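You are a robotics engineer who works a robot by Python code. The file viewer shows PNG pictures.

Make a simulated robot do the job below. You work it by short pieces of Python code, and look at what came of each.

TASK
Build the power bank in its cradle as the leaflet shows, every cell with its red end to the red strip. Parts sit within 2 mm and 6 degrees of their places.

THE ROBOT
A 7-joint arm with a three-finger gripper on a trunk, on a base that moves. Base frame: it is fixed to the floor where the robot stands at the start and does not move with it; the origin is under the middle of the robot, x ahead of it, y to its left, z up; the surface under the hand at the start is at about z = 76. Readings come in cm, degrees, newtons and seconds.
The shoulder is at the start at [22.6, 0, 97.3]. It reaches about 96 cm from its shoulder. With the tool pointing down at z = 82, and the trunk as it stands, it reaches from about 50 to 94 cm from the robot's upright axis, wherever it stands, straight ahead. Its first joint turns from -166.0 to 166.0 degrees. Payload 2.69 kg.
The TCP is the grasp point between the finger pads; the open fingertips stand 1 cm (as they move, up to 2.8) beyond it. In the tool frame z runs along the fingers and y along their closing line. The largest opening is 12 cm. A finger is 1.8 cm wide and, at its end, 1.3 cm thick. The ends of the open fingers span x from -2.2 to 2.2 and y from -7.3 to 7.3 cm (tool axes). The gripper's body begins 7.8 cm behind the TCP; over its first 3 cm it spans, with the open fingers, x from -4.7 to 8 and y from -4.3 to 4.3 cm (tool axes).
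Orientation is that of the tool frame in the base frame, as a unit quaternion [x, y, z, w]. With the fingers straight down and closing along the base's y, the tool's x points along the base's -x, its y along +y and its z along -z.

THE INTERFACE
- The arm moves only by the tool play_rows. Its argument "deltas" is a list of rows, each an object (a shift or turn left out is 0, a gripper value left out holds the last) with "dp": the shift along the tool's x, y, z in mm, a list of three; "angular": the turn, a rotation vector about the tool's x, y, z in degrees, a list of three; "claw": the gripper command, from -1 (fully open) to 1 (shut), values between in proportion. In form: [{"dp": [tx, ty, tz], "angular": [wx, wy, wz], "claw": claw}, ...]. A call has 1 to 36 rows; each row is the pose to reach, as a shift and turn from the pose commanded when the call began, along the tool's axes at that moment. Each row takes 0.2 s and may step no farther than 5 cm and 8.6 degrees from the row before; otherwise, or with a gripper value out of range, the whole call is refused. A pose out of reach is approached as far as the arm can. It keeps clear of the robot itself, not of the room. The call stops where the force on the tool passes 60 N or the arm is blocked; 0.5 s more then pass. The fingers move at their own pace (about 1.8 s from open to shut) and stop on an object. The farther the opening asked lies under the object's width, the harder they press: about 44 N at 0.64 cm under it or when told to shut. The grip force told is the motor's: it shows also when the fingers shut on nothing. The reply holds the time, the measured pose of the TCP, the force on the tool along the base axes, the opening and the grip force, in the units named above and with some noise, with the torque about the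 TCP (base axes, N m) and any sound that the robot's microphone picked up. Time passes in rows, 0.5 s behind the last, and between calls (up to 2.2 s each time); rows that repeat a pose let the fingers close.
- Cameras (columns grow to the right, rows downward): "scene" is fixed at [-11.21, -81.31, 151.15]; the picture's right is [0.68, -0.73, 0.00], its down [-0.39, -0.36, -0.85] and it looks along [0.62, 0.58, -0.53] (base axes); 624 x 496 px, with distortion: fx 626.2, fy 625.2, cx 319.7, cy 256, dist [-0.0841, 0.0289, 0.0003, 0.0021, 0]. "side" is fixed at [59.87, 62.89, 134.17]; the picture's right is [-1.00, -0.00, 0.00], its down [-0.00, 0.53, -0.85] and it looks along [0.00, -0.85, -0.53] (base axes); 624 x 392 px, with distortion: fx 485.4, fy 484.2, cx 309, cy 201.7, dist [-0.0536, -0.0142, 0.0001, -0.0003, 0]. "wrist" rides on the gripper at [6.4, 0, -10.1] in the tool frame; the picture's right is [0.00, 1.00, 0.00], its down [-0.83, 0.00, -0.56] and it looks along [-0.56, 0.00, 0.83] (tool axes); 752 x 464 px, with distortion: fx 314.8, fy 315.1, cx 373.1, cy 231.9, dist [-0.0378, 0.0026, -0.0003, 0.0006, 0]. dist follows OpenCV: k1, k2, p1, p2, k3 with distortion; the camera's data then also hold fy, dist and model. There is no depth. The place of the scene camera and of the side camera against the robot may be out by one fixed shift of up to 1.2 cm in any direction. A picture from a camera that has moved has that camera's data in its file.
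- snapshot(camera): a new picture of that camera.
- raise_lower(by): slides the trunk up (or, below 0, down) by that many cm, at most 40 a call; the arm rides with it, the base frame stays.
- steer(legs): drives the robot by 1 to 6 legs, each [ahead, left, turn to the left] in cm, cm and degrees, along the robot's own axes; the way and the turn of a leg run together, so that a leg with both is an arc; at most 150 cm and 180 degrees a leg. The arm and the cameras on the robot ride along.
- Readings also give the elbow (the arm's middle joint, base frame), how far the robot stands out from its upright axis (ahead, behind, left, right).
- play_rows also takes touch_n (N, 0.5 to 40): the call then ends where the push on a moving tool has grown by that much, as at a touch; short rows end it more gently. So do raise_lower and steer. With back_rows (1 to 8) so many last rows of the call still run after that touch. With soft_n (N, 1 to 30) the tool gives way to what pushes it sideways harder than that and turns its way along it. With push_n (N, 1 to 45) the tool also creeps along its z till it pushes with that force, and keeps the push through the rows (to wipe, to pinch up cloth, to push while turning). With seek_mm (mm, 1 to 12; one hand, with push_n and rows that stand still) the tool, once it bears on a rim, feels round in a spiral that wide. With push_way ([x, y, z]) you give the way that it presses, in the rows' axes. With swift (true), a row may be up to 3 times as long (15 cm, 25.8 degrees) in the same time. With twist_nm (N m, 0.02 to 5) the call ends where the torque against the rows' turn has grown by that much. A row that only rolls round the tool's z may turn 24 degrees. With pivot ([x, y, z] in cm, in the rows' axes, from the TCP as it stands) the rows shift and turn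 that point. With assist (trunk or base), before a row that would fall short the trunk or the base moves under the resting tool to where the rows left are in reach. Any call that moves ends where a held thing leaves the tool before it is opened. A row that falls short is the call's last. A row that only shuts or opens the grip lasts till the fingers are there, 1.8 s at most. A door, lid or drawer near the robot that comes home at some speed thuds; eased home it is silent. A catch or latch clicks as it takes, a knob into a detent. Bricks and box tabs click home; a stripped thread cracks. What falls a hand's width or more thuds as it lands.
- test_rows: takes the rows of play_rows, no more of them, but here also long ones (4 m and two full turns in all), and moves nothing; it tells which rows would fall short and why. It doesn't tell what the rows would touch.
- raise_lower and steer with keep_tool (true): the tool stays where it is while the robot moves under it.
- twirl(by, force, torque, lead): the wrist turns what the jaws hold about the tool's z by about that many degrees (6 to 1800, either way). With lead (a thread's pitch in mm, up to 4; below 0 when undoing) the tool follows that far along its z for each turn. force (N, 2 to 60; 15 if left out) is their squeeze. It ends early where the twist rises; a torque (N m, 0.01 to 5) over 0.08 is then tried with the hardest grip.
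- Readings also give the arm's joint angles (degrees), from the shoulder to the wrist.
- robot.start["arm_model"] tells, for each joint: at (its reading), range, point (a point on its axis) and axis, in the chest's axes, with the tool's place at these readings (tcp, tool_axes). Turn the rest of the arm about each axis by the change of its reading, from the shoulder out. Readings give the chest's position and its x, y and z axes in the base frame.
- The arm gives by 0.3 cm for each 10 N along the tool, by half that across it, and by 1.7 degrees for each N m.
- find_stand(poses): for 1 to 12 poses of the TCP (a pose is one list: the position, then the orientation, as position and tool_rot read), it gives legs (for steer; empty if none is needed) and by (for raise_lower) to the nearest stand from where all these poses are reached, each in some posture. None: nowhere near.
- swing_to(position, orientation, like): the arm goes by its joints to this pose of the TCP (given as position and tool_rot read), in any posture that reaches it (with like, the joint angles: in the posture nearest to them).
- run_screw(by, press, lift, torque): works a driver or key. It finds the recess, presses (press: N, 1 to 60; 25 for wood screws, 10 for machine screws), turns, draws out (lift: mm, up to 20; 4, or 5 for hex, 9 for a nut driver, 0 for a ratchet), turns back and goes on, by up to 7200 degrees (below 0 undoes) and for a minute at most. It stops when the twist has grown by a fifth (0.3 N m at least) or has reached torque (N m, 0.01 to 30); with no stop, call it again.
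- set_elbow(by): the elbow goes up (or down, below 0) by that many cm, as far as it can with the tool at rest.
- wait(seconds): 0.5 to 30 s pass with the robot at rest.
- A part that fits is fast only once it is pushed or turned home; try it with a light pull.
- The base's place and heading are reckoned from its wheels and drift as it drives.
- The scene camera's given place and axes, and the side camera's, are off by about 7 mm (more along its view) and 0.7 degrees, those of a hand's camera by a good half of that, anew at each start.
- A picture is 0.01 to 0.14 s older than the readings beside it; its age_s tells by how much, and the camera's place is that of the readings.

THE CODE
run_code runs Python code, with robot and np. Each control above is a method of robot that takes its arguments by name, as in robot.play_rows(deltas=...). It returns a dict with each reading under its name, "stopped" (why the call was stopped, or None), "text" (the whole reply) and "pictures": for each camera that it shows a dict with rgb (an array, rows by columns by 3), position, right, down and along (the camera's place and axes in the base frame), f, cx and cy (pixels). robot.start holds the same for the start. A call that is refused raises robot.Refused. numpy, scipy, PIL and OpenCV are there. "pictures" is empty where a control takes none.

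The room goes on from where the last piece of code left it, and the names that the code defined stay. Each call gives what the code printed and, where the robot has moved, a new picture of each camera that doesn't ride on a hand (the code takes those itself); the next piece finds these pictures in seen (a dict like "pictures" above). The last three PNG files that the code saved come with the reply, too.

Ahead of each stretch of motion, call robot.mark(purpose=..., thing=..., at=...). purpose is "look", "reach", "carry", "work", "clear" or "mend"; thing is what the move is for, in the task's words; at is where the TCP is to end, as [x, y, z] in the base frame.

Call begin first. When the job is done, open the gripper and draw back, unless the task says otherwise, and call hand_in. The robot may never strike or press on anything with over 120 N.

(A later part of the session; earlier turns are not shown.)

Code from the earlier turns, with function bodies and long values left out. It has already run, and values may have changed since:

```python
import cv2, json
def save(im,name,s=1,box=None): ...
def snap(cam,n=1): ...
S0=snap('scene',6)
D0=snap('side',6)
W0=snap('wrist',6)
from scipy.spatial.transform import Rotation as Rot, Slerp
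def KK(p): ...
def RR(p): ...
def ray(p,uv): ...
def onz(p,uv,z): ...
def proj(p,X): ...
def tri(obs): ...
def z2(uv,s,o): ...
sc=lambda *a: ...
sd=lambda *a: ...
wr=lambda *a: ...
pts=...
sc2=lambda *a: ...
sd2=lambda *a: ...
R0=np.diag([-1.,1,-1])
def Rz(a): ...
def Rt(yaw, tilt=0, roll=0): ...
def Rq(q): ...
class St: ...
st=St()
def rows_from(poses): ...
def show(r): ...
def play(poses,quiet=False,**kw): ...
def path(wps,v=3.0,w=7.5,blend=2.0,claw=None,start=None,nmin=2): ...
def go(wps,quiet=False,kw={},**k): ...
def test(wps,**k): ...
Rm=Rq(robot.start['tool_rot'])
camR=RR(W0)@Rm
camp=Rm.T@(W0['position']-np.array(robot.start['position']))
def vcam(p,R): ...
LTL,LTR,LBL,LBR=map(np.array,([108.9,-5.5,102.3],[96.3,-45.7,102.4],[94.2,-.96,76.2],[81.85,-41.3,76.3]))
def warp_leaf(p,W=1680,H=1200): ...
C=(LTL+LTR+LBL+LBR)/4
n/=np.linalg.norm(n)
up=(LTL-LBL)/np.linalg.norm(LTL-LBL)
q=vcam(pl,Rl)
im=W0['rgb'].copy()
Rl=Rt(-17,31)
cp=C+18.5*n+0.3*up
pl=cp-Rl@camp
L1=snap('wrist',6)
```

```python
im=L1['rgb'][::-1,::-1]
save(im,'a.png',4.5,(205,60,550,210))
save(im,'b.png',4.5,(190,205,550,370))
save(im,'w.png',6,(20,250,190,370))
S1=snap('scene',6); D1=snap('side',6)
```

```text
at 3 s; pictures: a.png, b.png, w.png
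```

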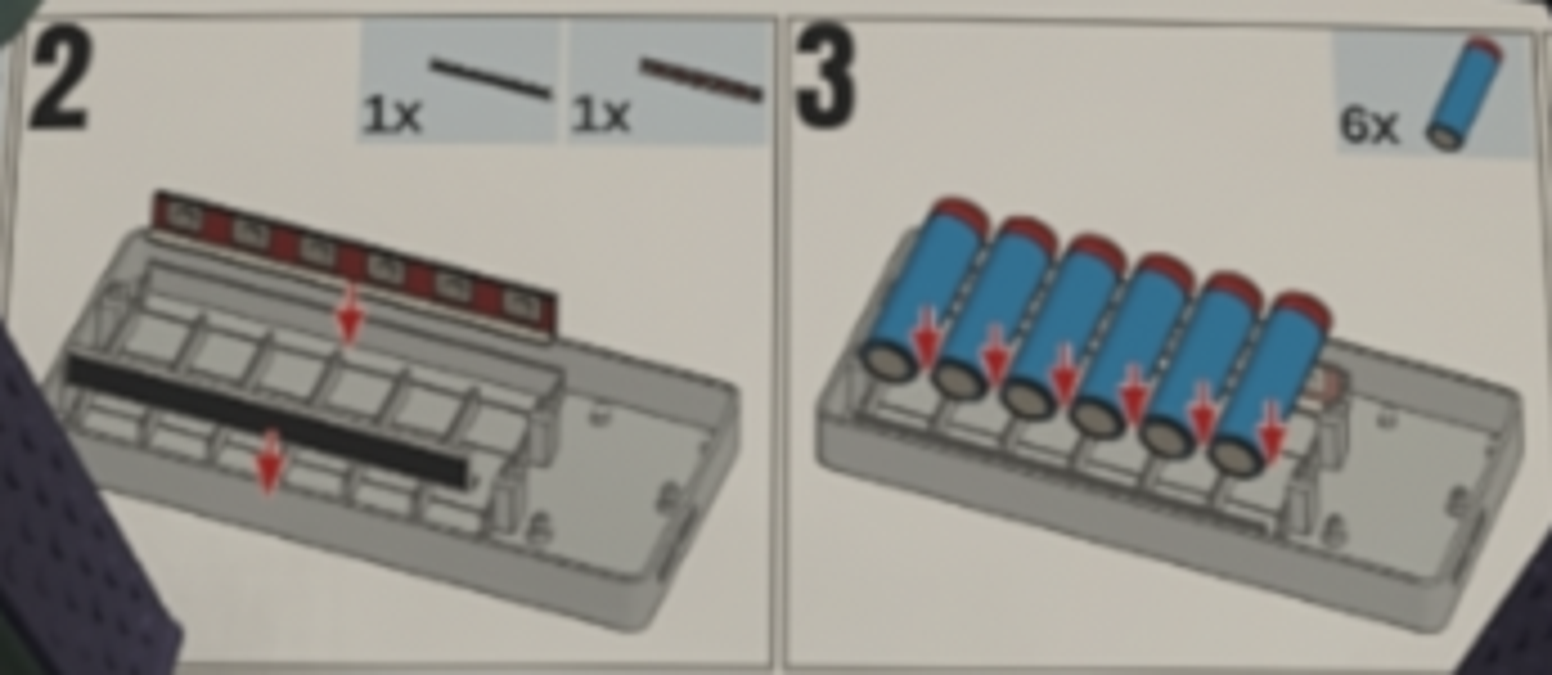

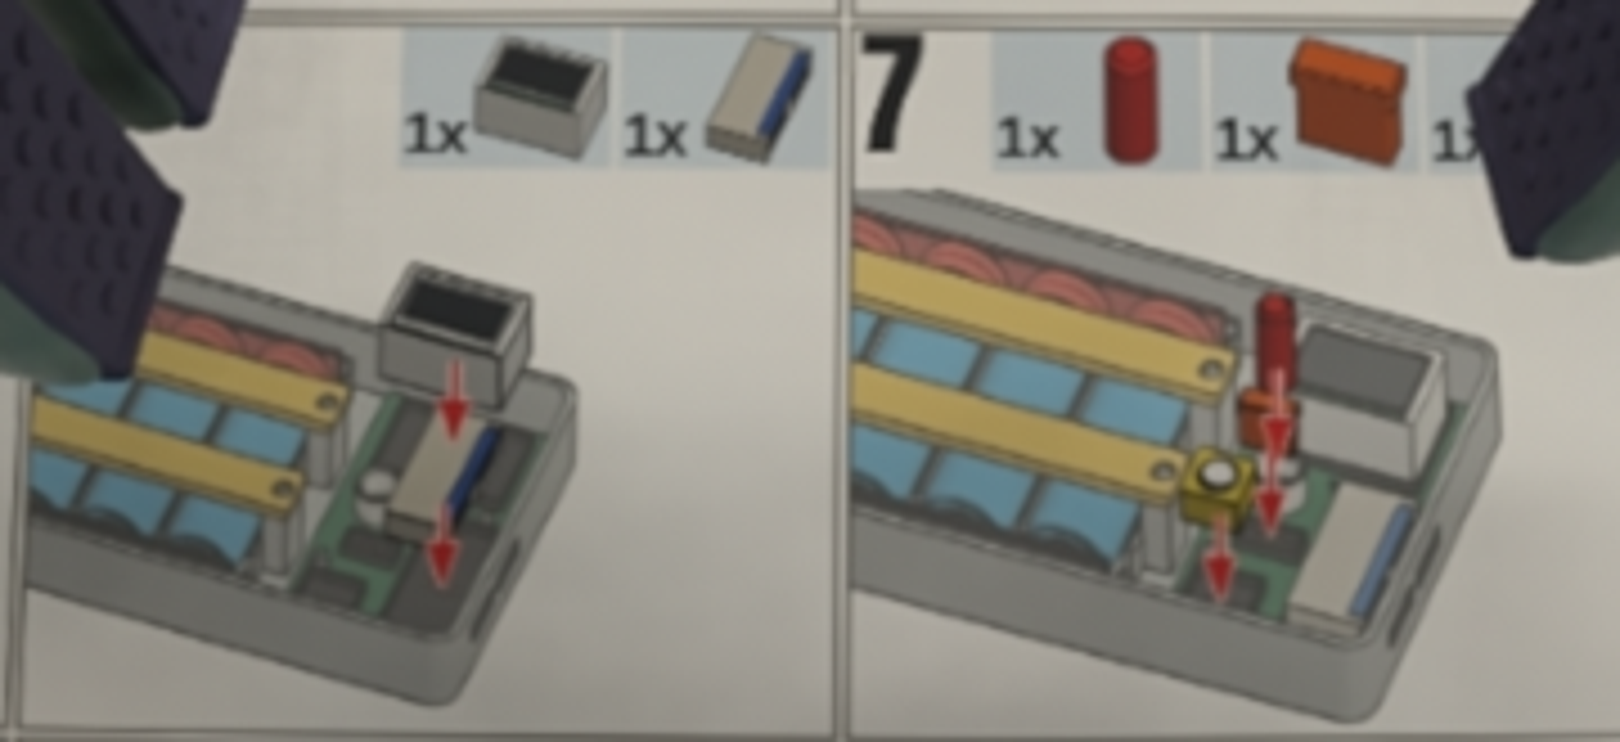

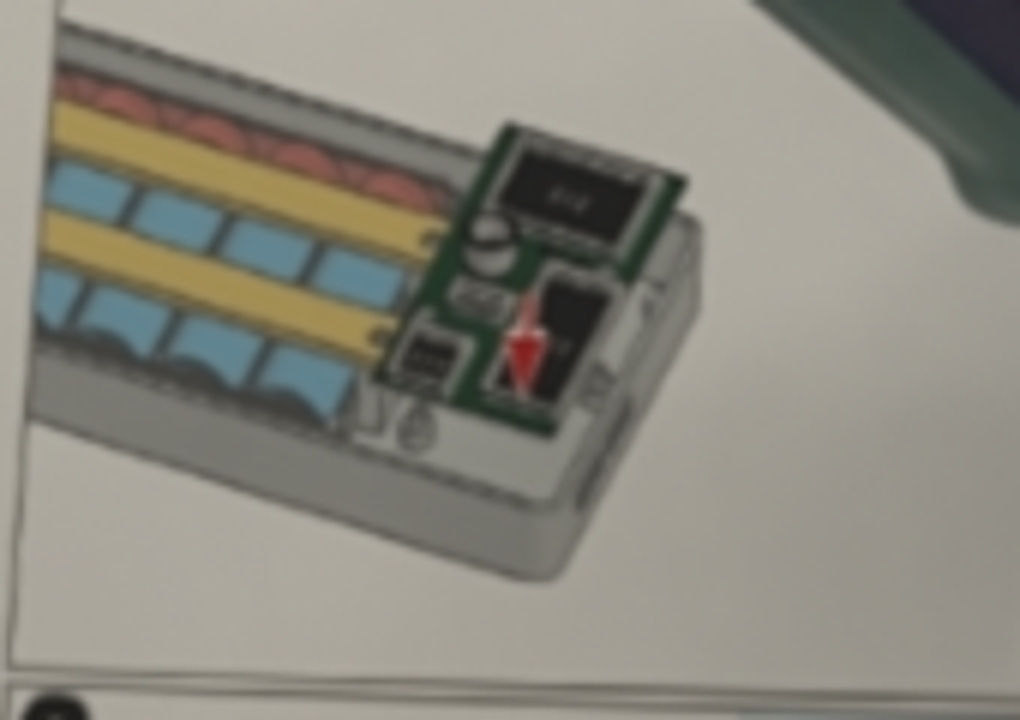

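```python
S1=snap('scene',16); D1=snap('side',16)
save(S1,'a.png',12,(260,288,375,392))
save(D1,'b.png',14,(292,195,382,275))
save(W0,'w.png',6,(250,0,515,190))
```

```text
at 3 s; pictures: a.png, b.png, w.png
```

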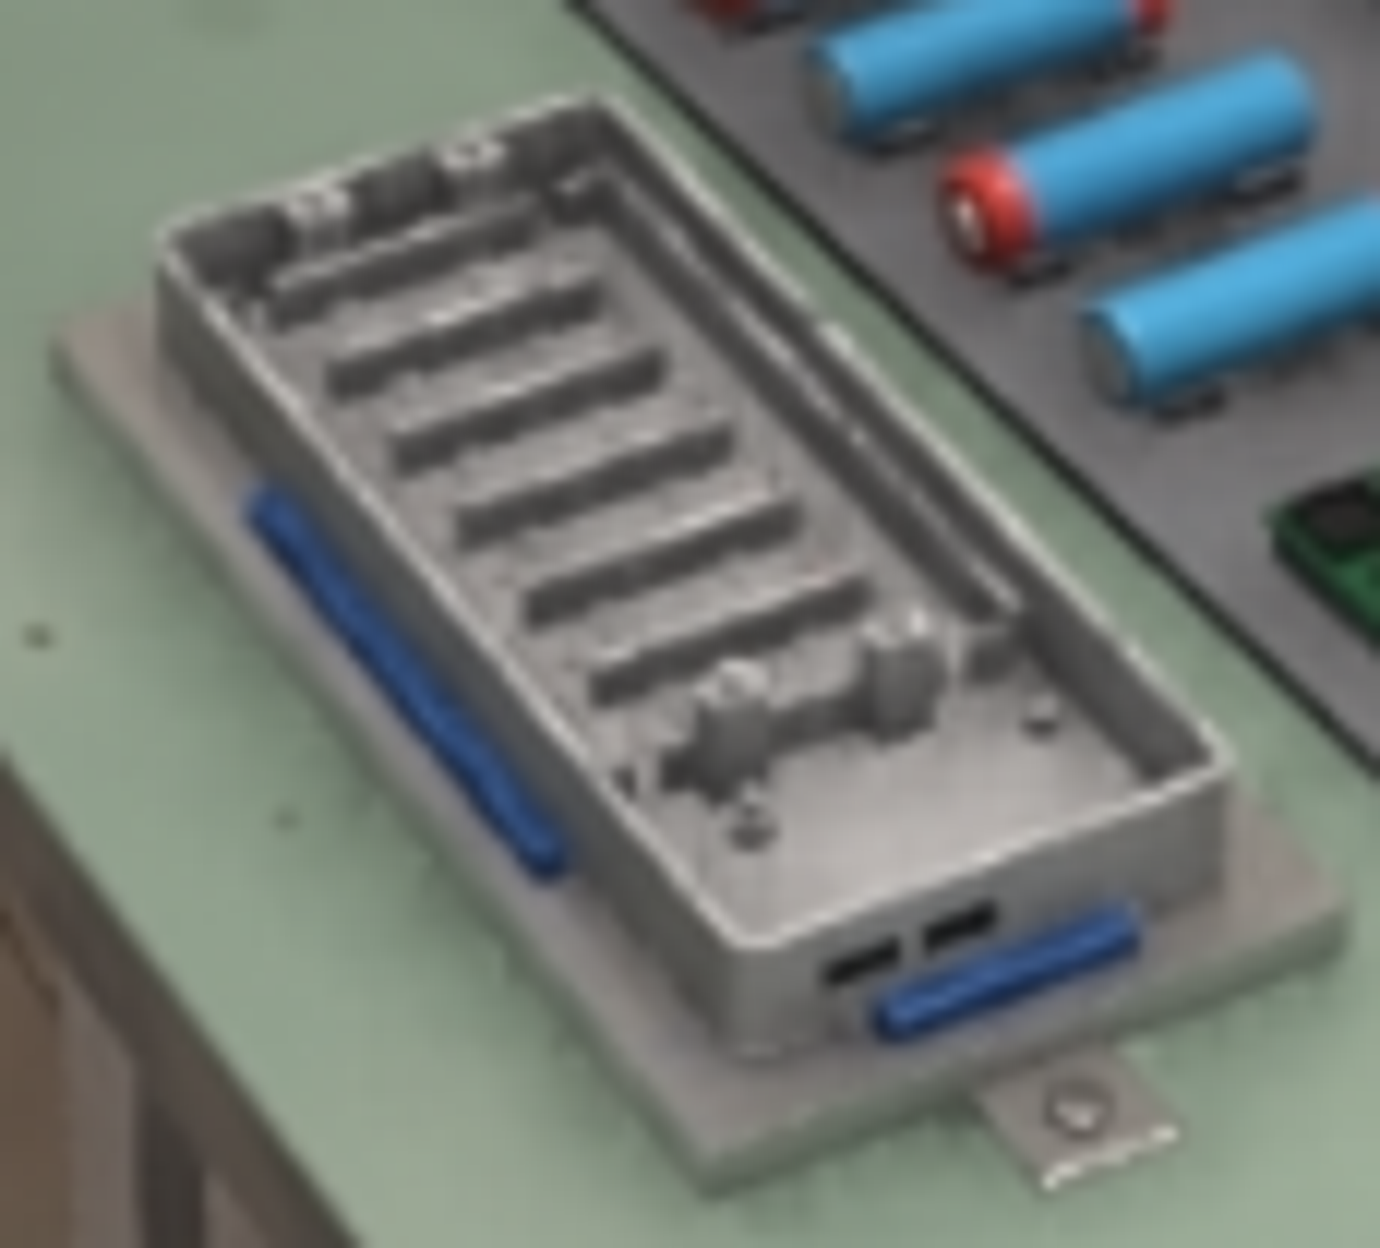

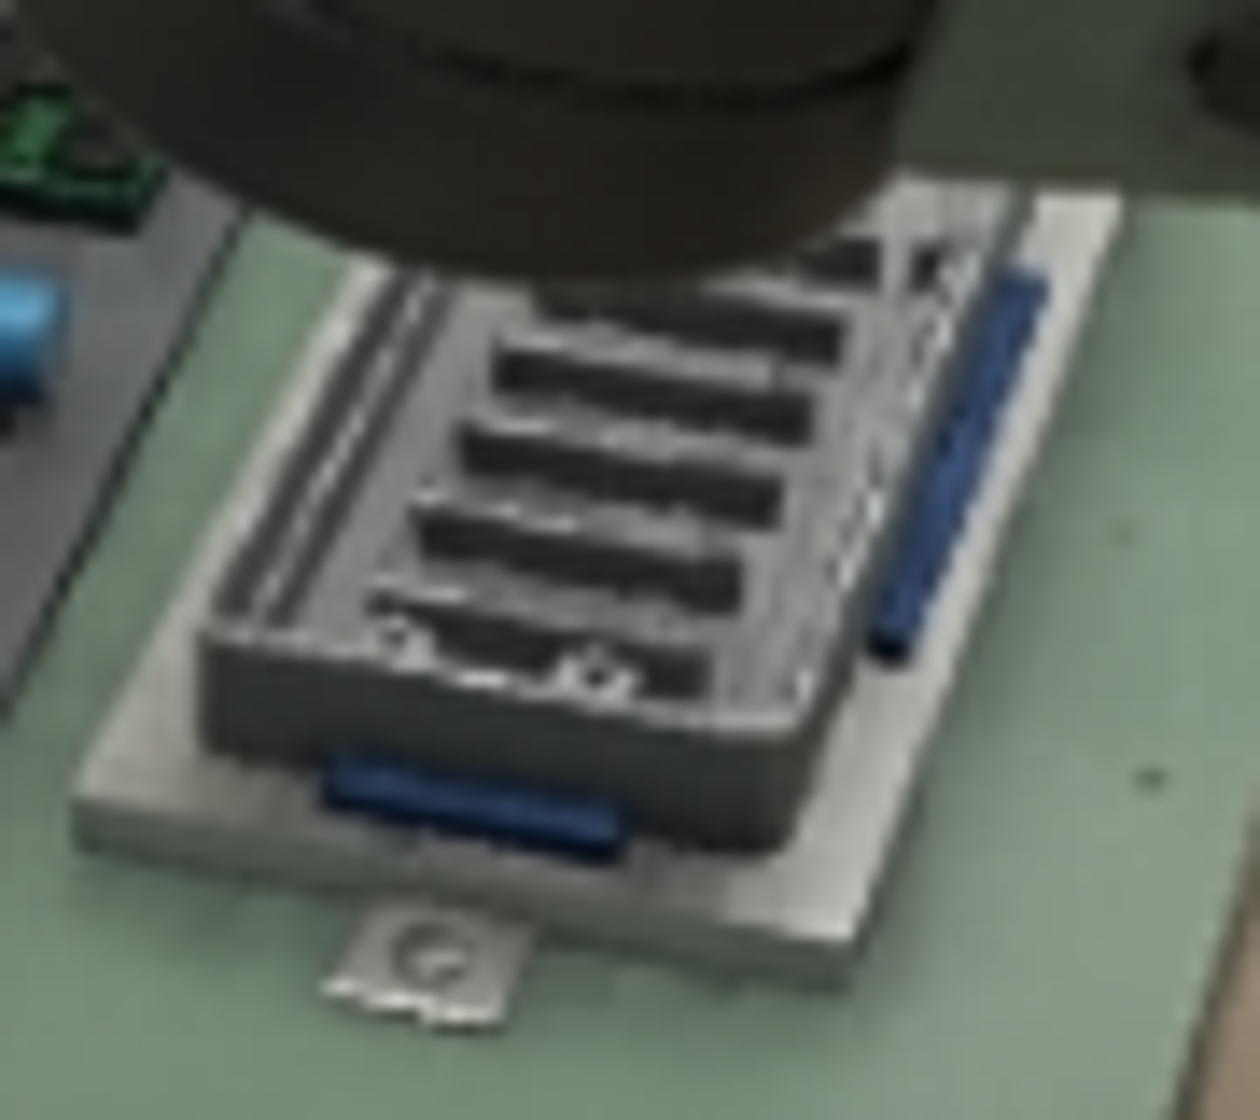

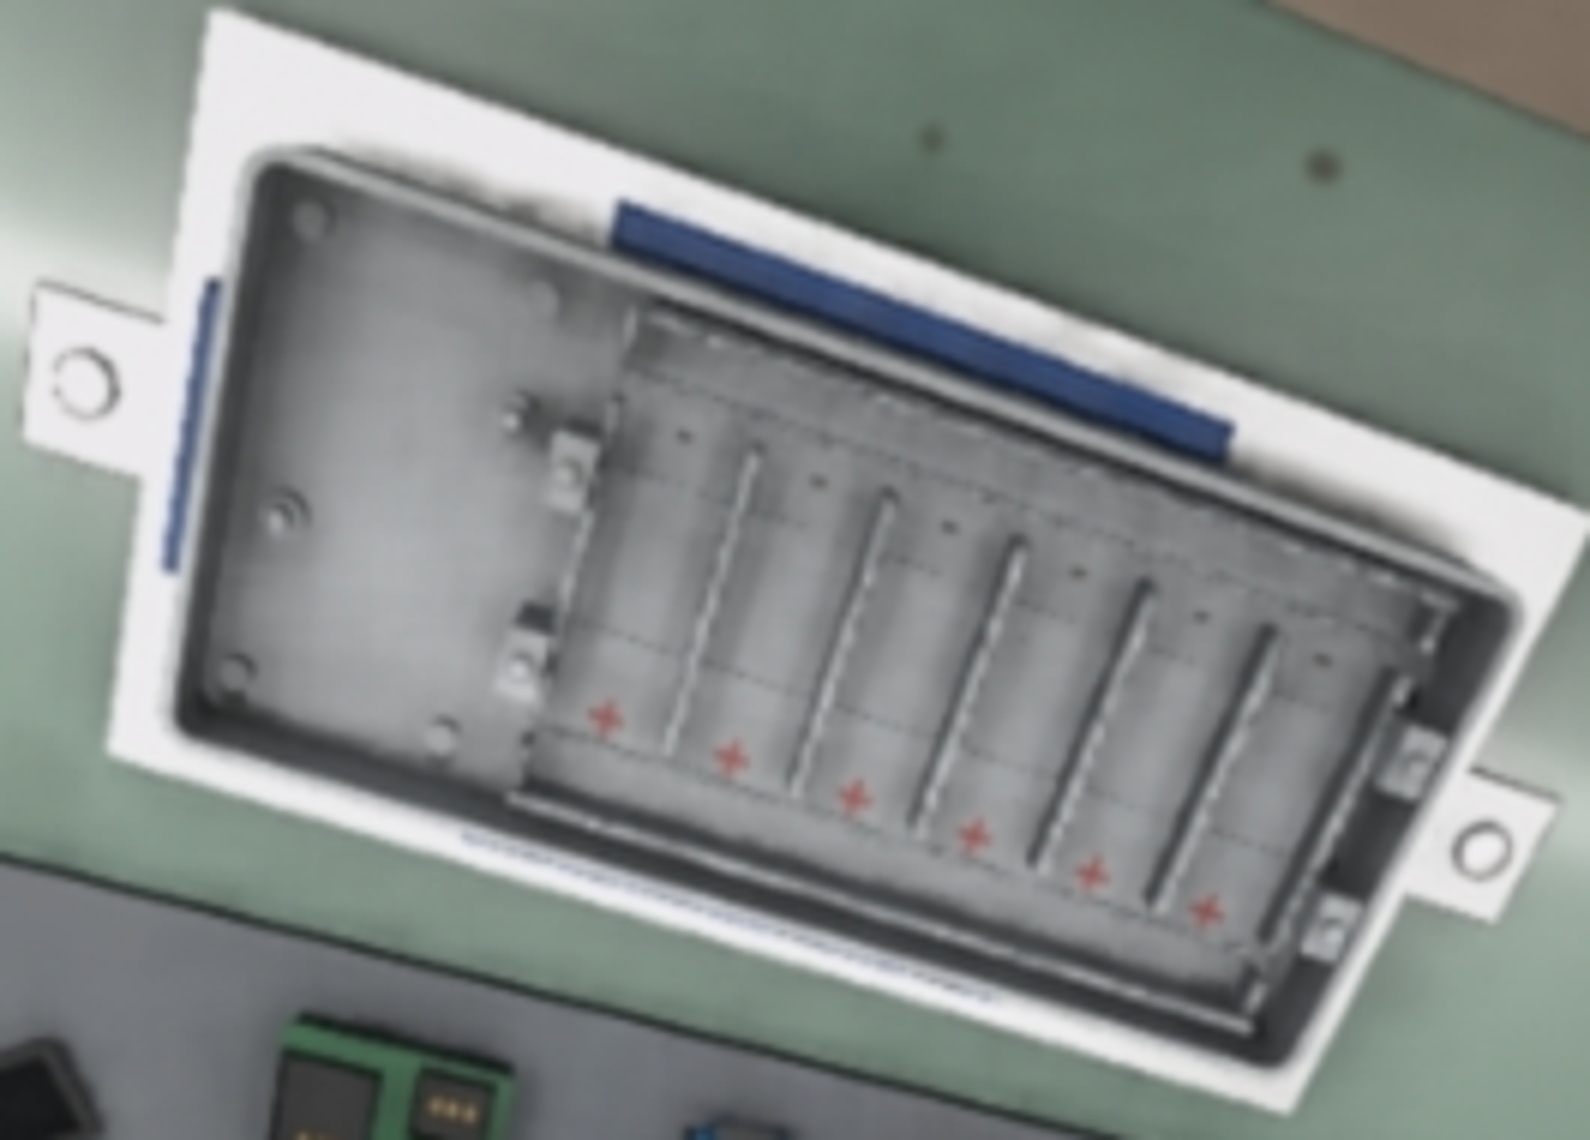

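```python
TH=-17.1; O=np.array([53.98,-19.15,0.])
def toL(X): return (np.array(X)-O)@Rz(TH)
def toB(x): return np.array(x,float)@Rz(TH).T+O
sc=lambda *a:(S1,z2(a,12,(260,288))); sd=lambda *a:(D1,z2(a,14,(292,195))); wr=lambda *a:(W0,z2(a,6,(250,0)))
pts={'post1':[sc(733,683),wr(570,470)],'post2':[sc(897,633),wr(521,665)],'post3':[sc(320,203),sd(598,675),wr(1414,764)],'post4':[sc(470,153),sd(397,638),wr(1330,931)],
'rimNR':[sc(742,942),wr(258,160)],'rimFR':[sc(1226,760),wr(175,730)],'rimFL':[sc(600,100),sd(207,632),wr(1287,1068)],'rimNL':[sc(165,240),sd(805,722),wr(1520,600)],
'backR':[sc(1018,605),wr(510,797)],'backL':[sc(606,170),wr(1252,1027)],'boss':[sc(1042,712),wr(441,737)],'pin':[sc(752,805),wr(512,418)],
'rib1F':[sc(866,578),wr(672,750)],'rib1N':[sc(590,668),wr(755,452)],'rib5F':[sc(598,277),sd(412,500),wr(1160,910)],'rib5N':[sc(327,362),sd(742,552),wr(1272,635)]}
for k,o in pts.items(): X,e=tri(o); print(k,toL(X),e)
save(S1,'a.png',12,(258,203,365,268))
save(D1,'b.png',8,(105,270,260,372))
```

```text
post1 [-1.373 -4.508 79.012] [array([-0.9,  0.2]), array([-1.2,  1.6])]
post2 [ 1.5  -4.52 78.78] [array([-0.7,  0.2]), array([-0.8,  1.2])]
post3 [-1.303  9.033 79.142] [array([-1.2,  0. ]), array([-0.4, -0.2]), array([-1.8,  1. ])]
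post4 [ 1.498  9.034 79.127] [array([-1., -0.]), array([-0.4, -0.1]), array([-1.4,  0.5])]
rimNR [-3.962 -9.452 78.974] [array([-0.3,  0.1]), array([-0.4,  0.6])]
rimFR [ 4.075 -9.468 78.827] [array([-0.9,  0.4]), array([-0.9,  1.7])]
rimFL [ 4.051  9.476 78.974] [array([-1.4,  0.1]), array([-0.3, -0.1]), array([-2. ,  1.2])]
rimNL [-4.048  9.3   79.234] [array([-1.7,  0.1]), array([-1.2, -0.5]), array([-2. ,  0.1])]
backR [ 3.768 -4.234 78.148] [array([-0.9,  0.3]), array([-1. ,  1.5])]
backL [ 3.984  9.111 77.772] [array([-1.3,  0.2]), array([-1.7,  1.8])]
boss [ 3.415 -5.574 77.185] [array([-0.8,  0.3]), array([-0.8,  1.3])]
pin [-1.621 -5.562 77.553] [array([-0.7,  0.2]), array([-0.9,  1.3])]
rib1F [ 2.442 -1.923 77.582] [array([-1. ,  0.3]), array([-1.2,  1.7])]
rib1N [-2.314 -1.96  77.863] [array([-0.6,  0.1]), array([-0.8,  1. ])]
rib5F [ 2.099  5.945 78.873] [array([-1.2, -2. ]), array([0. , 1.2]), array([-4.9, -0.4])]
rib5N [-2.574  5.882 78.976] [array([-0.1, -1.9]), array([-0.1,  1.1]), array([-3.2, -2.2])]
at 3 s; pictures: a.png, b.png
```

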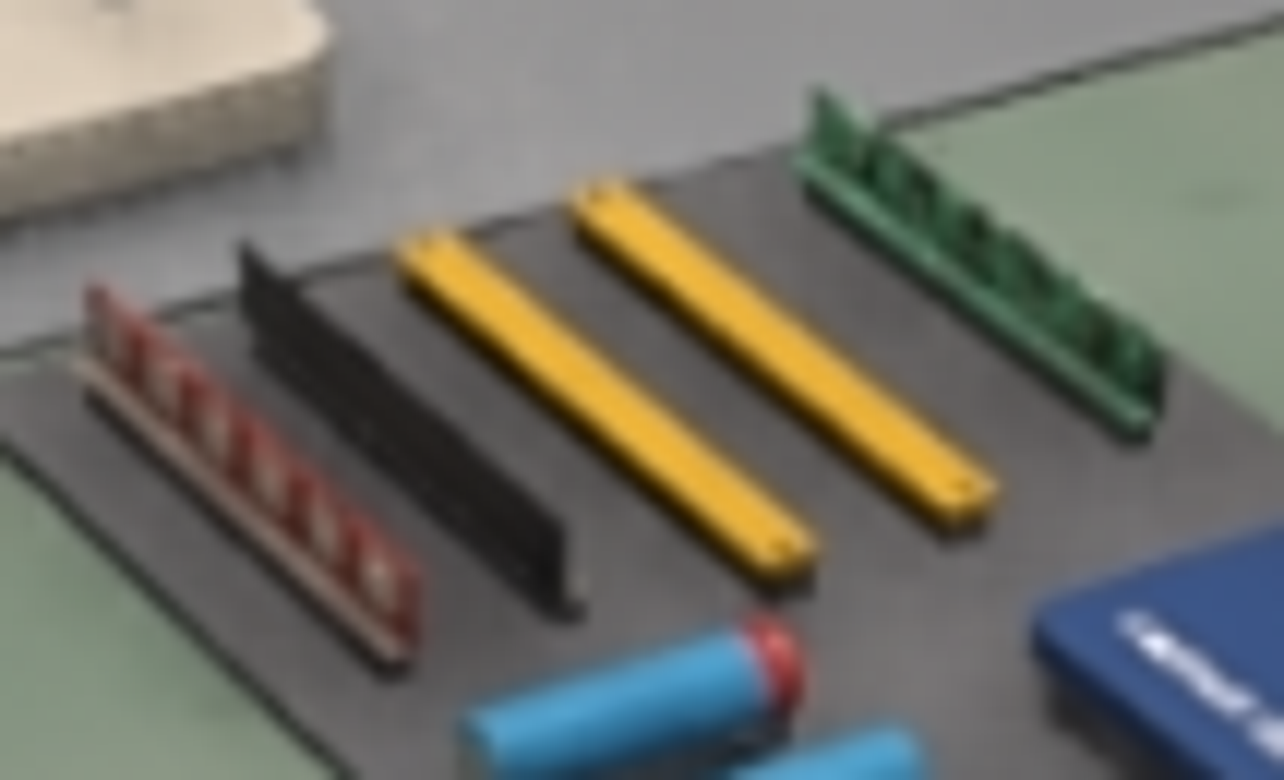

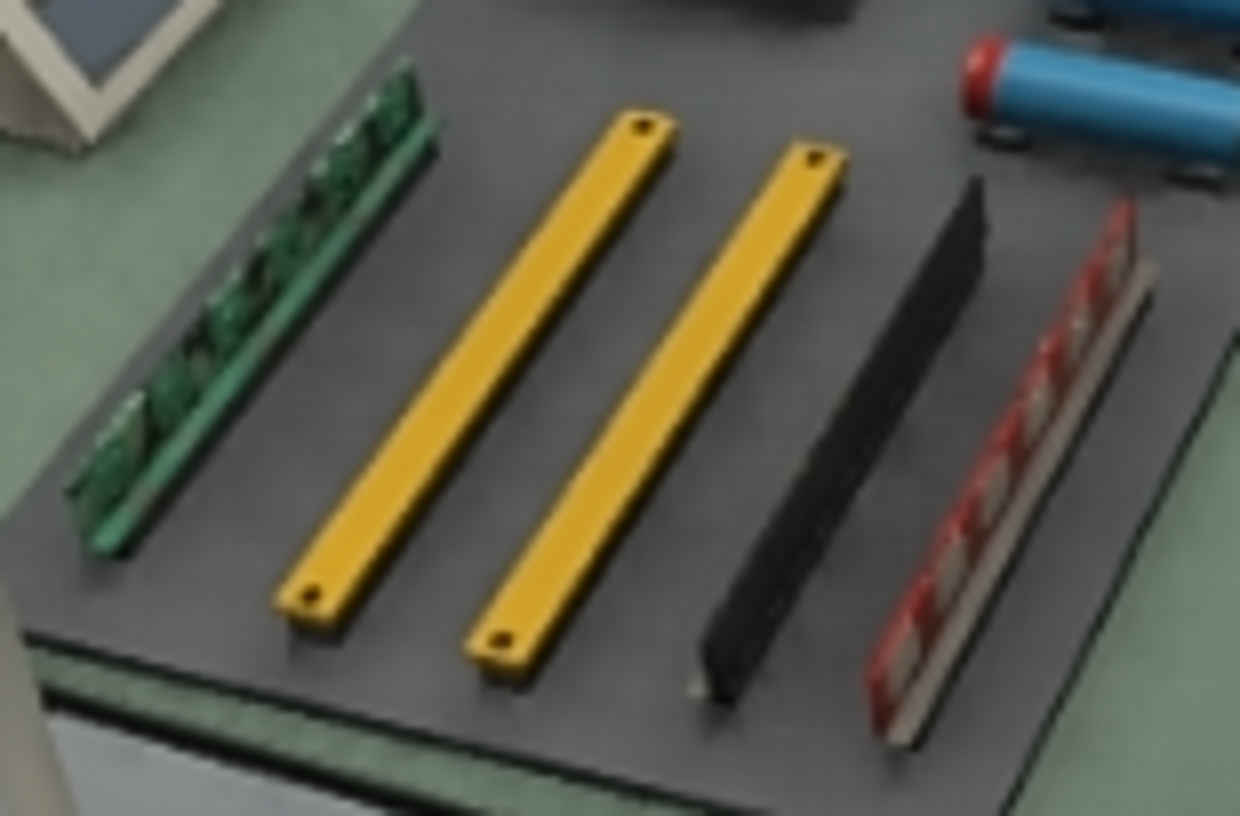

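```python
sc=lambda *a:(S1,z2(a,12,(258,203))); sd=lambda *a:(D1,z2(a,8,(105,270)))
pts={'redT+':[sc(92,285),sd(874,678)],'redT-':[sc(418,572),sd(1128,198)],'redF+':[sc(76,366),sd(908,742)],'redF-':[sc(385,660),sd(1157,265)],
'blkT+':[sc(245,242),sd(705,645)],'blkT-':[sc(562,515),sd(978,176)],
'bar1+':[sc(424,240),sd(500,639)],'bar1-':[sc(782,546),sd(814,157)],'bar2+':[sc(597,194),sd(310,595)],'bar2-':[sc(965,487),sd(642,124)]}
for k,o in pts.items(): X,e=tri(o); print(k,toL(X),e)
print(toL(st.p))
def RL(yaw,tilt=0,roll=0): return Rt(TH+yaw,tilt,roll)
test([(toB([20,-3,95]),RL(20,20)),(toB([3,-1,88]),RL(90))])
```

```text
redT+ [ 8.782 39.289 78.685] [array([-0.9,  0.7]), array([-1.5, -1.2])]
redT- [ 9.314 26.45  78.77 ] [array([-0.7,  0.6]), array([-1. , -0.8])]
redF+ [ 8.323 39.225 77.022] [array([-0.9,  0.7]), array([-1.5, -1.1])]
redF- [ 8.69  26.531 77.065] [array([-0.5,  0.4]), array([-0.6, -0.5])]
blkT+ [12.176 39.441 78.587] [array([-1.1,  0.9]), array([-1.8, -1.4])]
blkT- [12.536 26.818 78.821] [array([-0.7,  0.6]), array([-1. , -0.8])]
bar1+ [16.405 39.693 77.415] [array([-0.7,  0.6]), array([-1.1, -0.9])]
bar1- [16.868 25.972 77.342] [array([-0.4,  0.4]), array([-0.5, -0.5])]
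bar2+ [20.468 39.802 77.309] [array([-0.6,  0.6]), array([-1. , -0.9])]
bar2- [20.977 26.114 77.315] [array([-0.5,  0.4]), array([-0.6, -0.6])]
[35.617  8.27  93.352]
18 every row is in reach
at 3 s; pictures: scene, side
```

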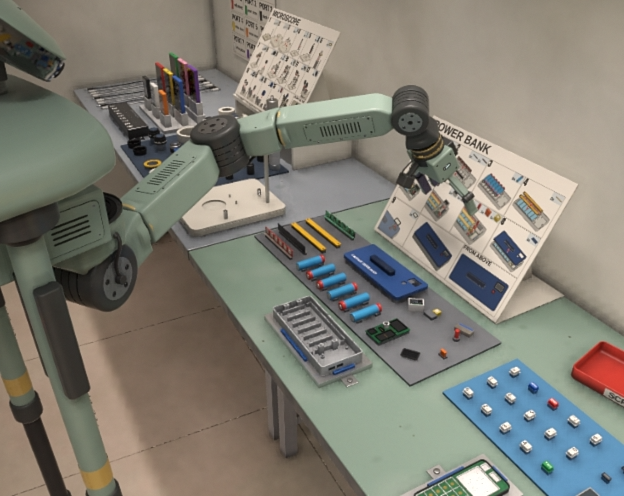

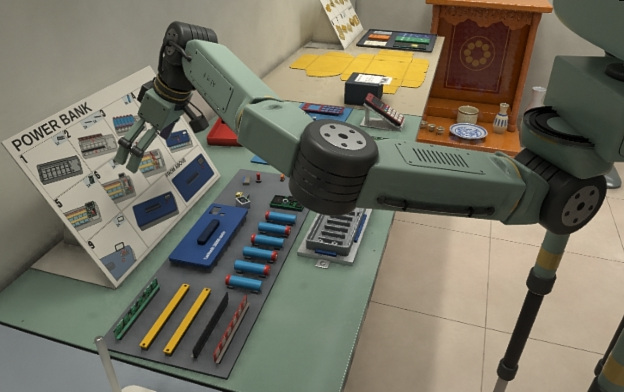

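```python
VIEWS={}
def wsnap(name,n=6):
    p=snap('wrist',n)
    M=RR(p); R=M.T@camR; p['tR']=R; p['tp']=p['position']-R@camp; p['w']=st.r['gripper_width']
    VIEWS[name]=p; return p
for nm,p in(('W0',W0),('L1',L1)):
    M=RR(p); R=M.T@camR; p['tR']=R; p['tp']=p['position']-R@camp; VIEWS[nm]=p
def mark(purpose,thing,atL): robot.mark(purpose=purpose,thing=thing,at=[float(x) for x in toB(atL)])
mark('look','seats of the strips in the case',[2,1,85])
r=go([(toB([18,3,93]),RL(40,12)),(toB([2,1,85]),RL(90))],blend=5)
T1=wsnap('T1'); print(T1['tp'],r['position'])
save(T1,'w.png',2)
```

```text
t 6.8 p [56.18, -18.76, 84.98] F [-0.6, 0.0, 0.1] T [-0.02, 0.02, 0.02] w 11.97 gf 0.1 stop None
   > joints allow a turn about the tool's z of: [160.0, -190.0]
   err [-0.006  0.022 -0.02 ] [-0.092 -0.068 -0.054] j [-34.6, 101.5, 77.4, 123.9, 73.5, 93.7, 16.2]
[ 56.127 -18.897  84.982] [56.18, -18.76, 84.98]
at 7 s; pictures: scene, side, w.png
```

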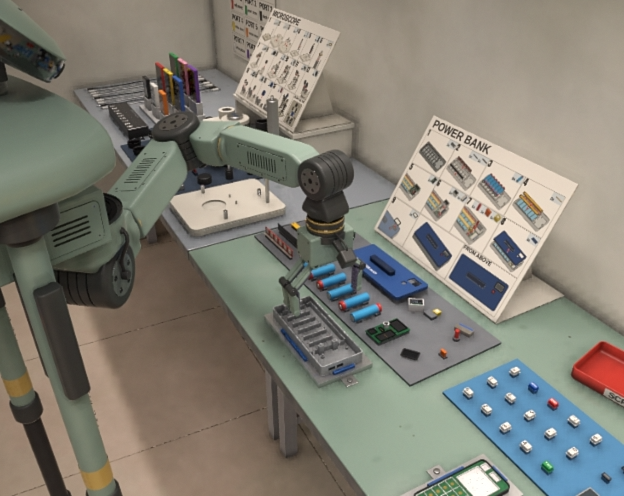

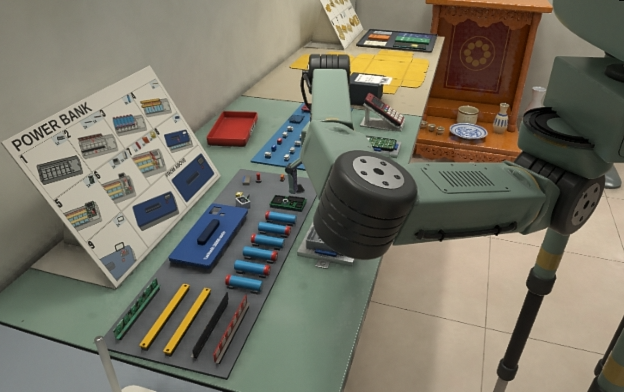

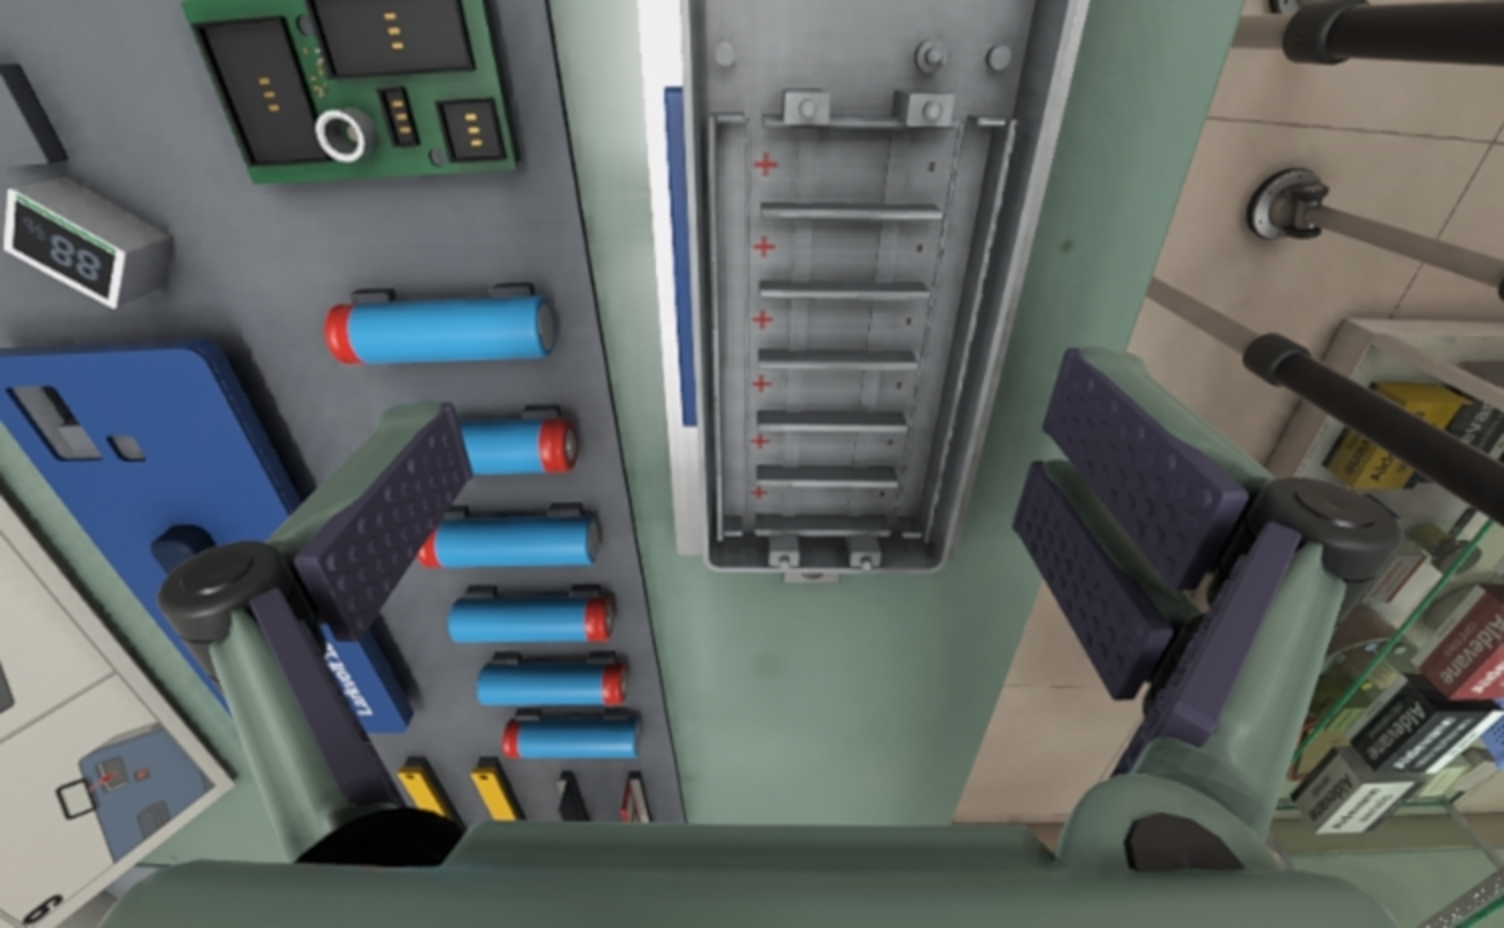

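```python
for i in range(4):
    q=robot.snapshot(camera='wrist'); p=q['pictures']['wrist']; print(p['position'],p['right'],p['along'],q['taken'],q['text'])
print(L1['tp']); print(r['tool_rot'],Rot.from_matrix(T1['tR']).as_quat())
print(r['text'])
save(T1,'a.png',5,(320,0,560,300))
save(T1,'b.png',5,(0,0,300,200))
```

```text
[ 54.29 -24.84  95.29] [-0.957  0.292 -0.001] [ 0.163  0.53  -0.832]  taken
[ 54.29 -24.84  95.29] [-0.957  0.292 -0.001] [ 0.163  0.53  -0.832]  taken
[ 54.29 -24.84  95.29] [-0.957  0.292 -0.001] [ 0.163  0.53  -0.832]  taken
[ 54.29 -24.84  95.29] [-0.957  0.292 -0.001] [ 0.163  0.53  -0.832]  taken
[ 90.389 -21.783  93.242]
[-0.594, 0.805, -0.001, 0.0] [-0.593  0.805 -0.002 -0.001]
time: 6.8
position: [56.18, -18.76, 84.98]
tool_rot: [-0.594, 0.805, -0.001, 0.0]
force: [-0.6, 0.0, 0.1]
wrist_torque: [-0.02, 0.02, 0.02]
gripper_width: 11.97
gripper_force: 0.1
joint angles: [-34.6, 101.5, 77.4, 123.9, 73.5, 93.7, 16.2]
elbow: [53.34, 17.35, 104.94]
joints allow a turn about the tool's z of: [160.0, -190.0]
trunk travel left (down, up): [-55.0, 6.3]
robot x, y, heading: [-0.19, -0.03, 0.1]
stands out: [64.2, 30.6, 30.6, 30.6]
chest position: [12.68, -0.1, 97.37]
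chest axes: [[1.0, 0.0, 0.0], [0.0, 1.0, 0.0], [0.0, 0.0, 1.0]]
at 7 s; pictures: a.png, b.png
```

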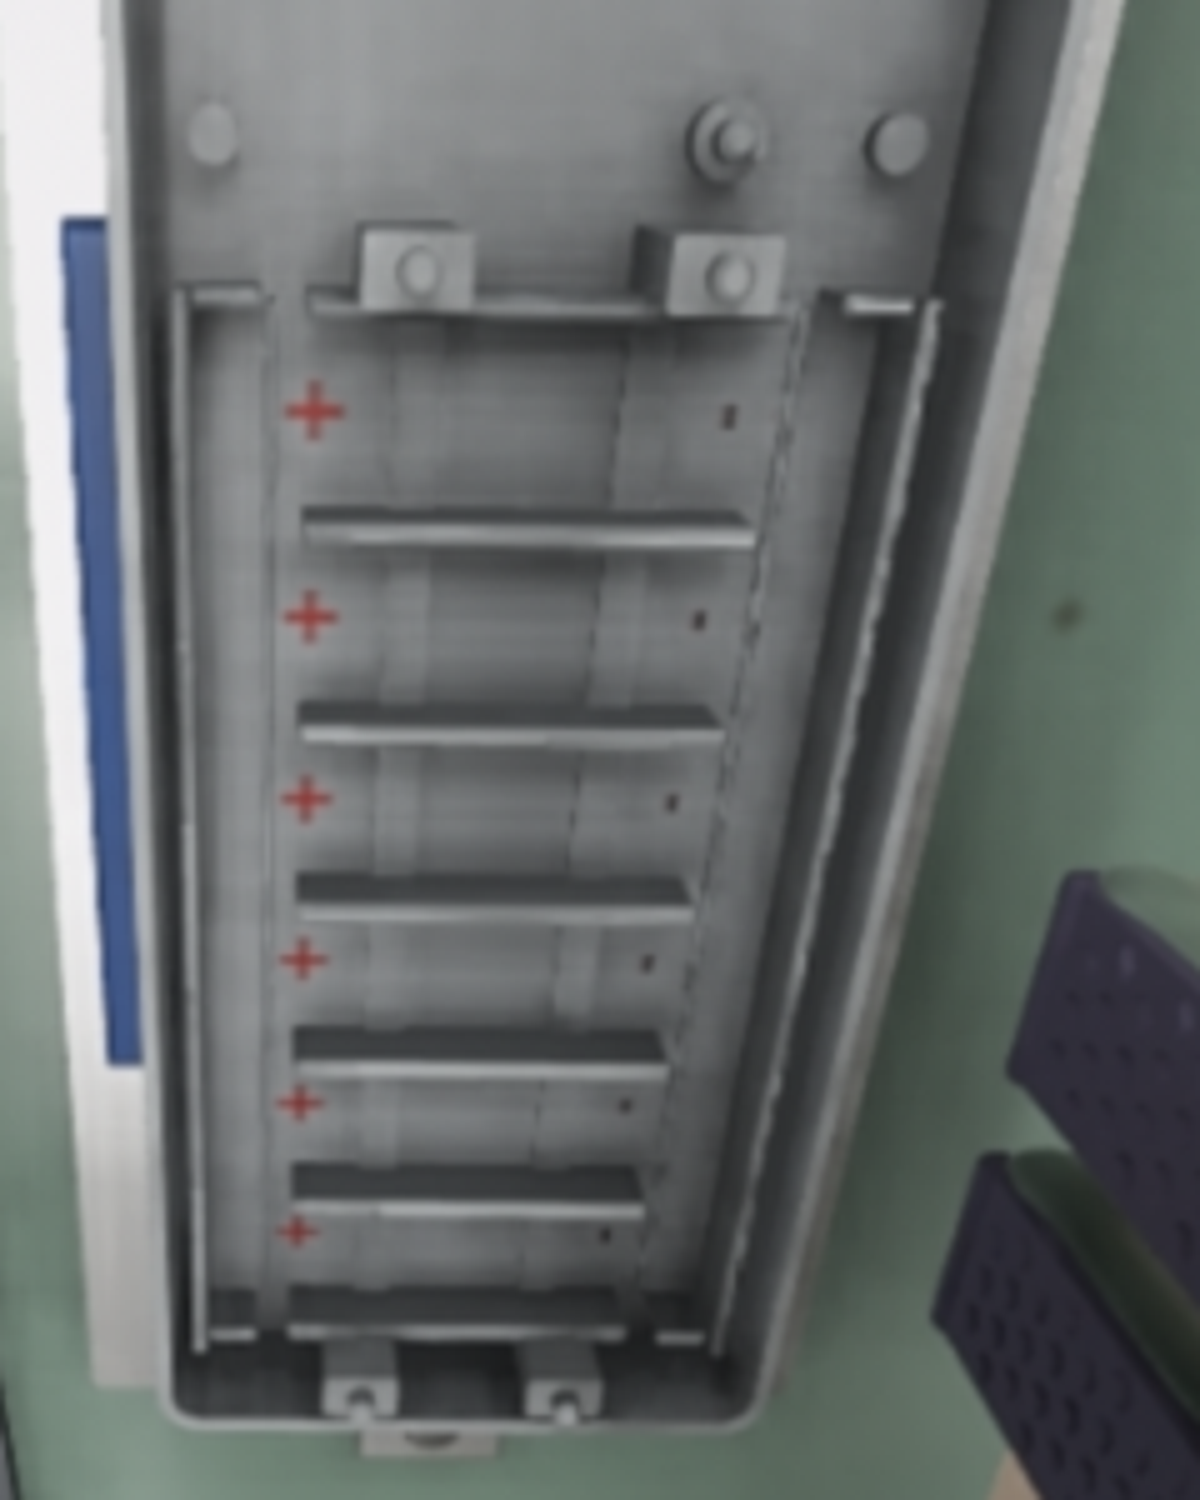

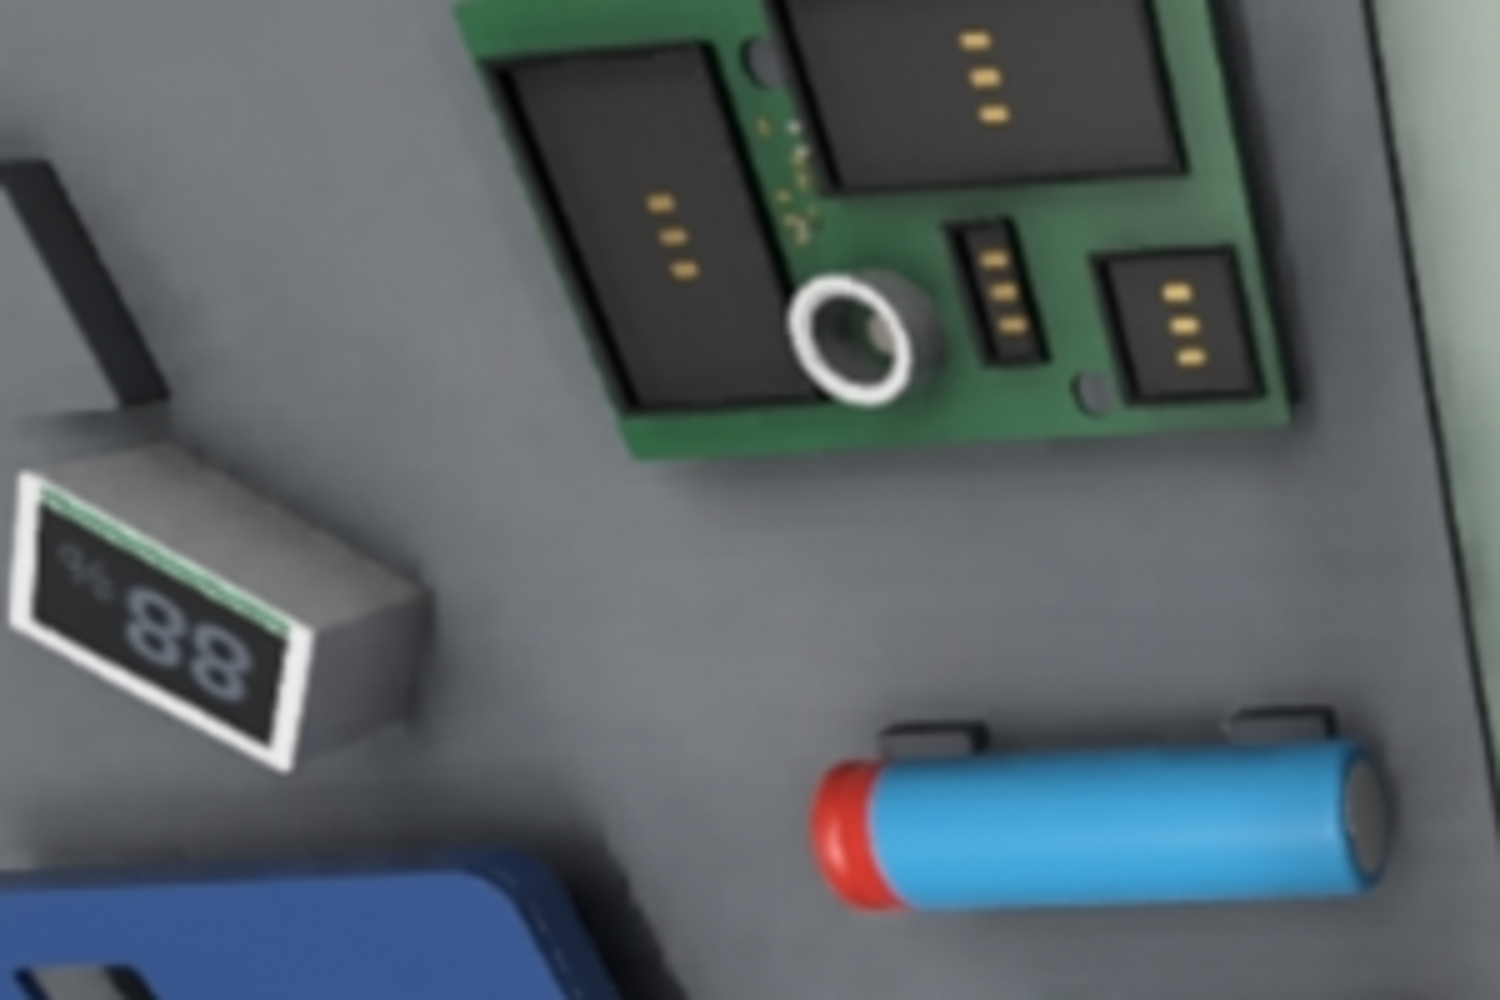

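```python
r=robot.wait(seconds=0.5); print(r['text'])
p=robot.snapshot(camera='wrist')['pictures']['wrist']; print(p['position'],Rq(r['tool_rot']).T@(p['position']-np.array(r['position'])), st.p)
```

```text
time: 7.3
position: [56.23, -18.73, 84.98]
tool_rot: [-0.594, 0.805, -0.001, -0.001]
force: [-0.2, 0.4, -0.4]
mean force: [-0.13, -0.43, -0.13]
wrist_torque: [0.01, -0.02, -0.01]
gripper_width: 11.97
gripper_force: 0.0
joint angles: [-34.7, 101.4, 77.4, 123.7, 73.5, 93.7, 16.3]
elbow: [53.11, 17.27, 105.24]
trunk travel left (down, up): [-55.0, 6.3]
robot x, y, heading: [-0.19, -0.03, 0.1]
stands out: [64.2, 30.6, 30.6, 30.6]
chest position: [12.68, -0.1, 97.37]
chest axes: [[1.0, 0.0, 0.0], [0.0, 1.0, 0.0], [0.0, 0.0, 1.0]]
[ 54.38 -24.78  95.26] [  6.355  -0.021 -10.262] [ 56.186 -18.782  85.   ]
at 7 s; pictures: scene, side
```

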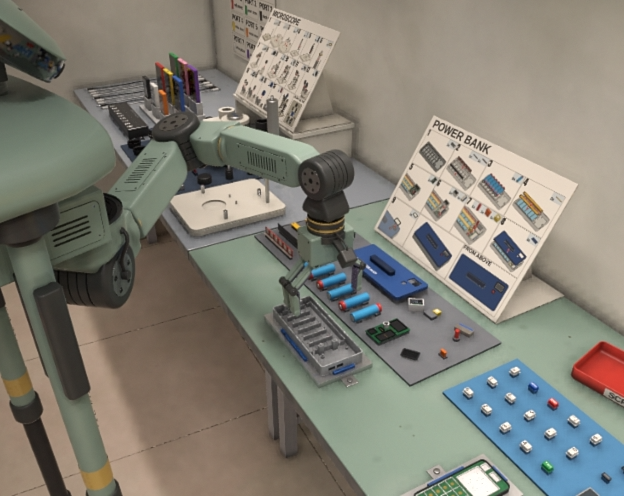

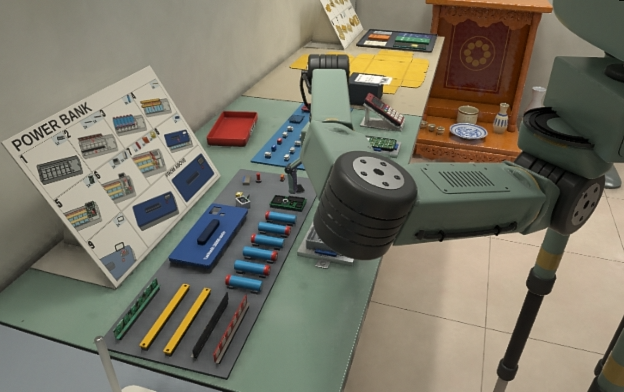

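```python
T1b=wsnap('T1b')
def gray(p): return cv2.cvtColor(p['rgb'],cv2.COLOR_RGB2GRAY).astype(np.float32)
g0,g1=gray(T1),gray(T1b)
pts=cv2.goodFeaturesToTrack(g0[:290],40,0.02,15)
p1,s,e=cv2.calcOpticalFlowPyrLK(g0.astype(np.uint8),g1.astype(np.uint8),pts,None,winSize=(15,15))
for a,b in list(zip(pts[:,0],p1[:,0]))[:20]: print(a,b-a, proj(T1b,onz(T1,a,77.5))-a)
```

```text
[ 53. 148.] [-0.599 -0.665] [-0.689 -1.108]
[233.  58.] [ 0.257 -0.875] [ 0.301 -1.829]
[  9. 101.] [-0.756 -0.863] [-0.962 -1.416]
[333.  44.] [ 0.611 -0.892] [ 0.821 -1.937]
[195.  15.] [ 0.312 -0.975] [ 0.12  -2.147]
[202.  58.] [ 0.247 -0.929] [ 0.134 -1.822]
[342. 212.] [ 0.274 -0.442] [ 0.64  -0.882]
[501.  61.] [ 0.407 -1.016] [ 1.469 -1.8  ]
[359. 269.] [ 0.182 -0.411] [ 0.619 -0.608]
[  7. 123.] [-0.845 -0.763] [-0.958 -1.254]
[130.  40.] [-0.002 -0.971] [-0.267 -1.938]
[400. 282.] [ 0.302 -0.271] [ 0.721 -0.581]
[ 56. 128.] [-0.527 -0.78 ] [-0.681 -1.249]
[383. 282.] [ 0.402 -0.31 ] [ 0.672 -0.568]
[138.  53.] [-0.015 -1.013] [-0.224 -1.841]
[743. 259.] [-1.142 -0.305] [ 1.26  -0.883]
[177.  71.] [ 0.215 -0.892] [-0.01  -1.719]
[424. 282.] [ 0.353 -0.334] [ 0.786 -0.599]
[211. 275.] [-0.025  0.094] [ 0.071 -0.467]
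[720. 287.] [-1.324 -0.002] [ 1.157 -0.784]
at 7 s; pictures: none, as the robot has not moved
```

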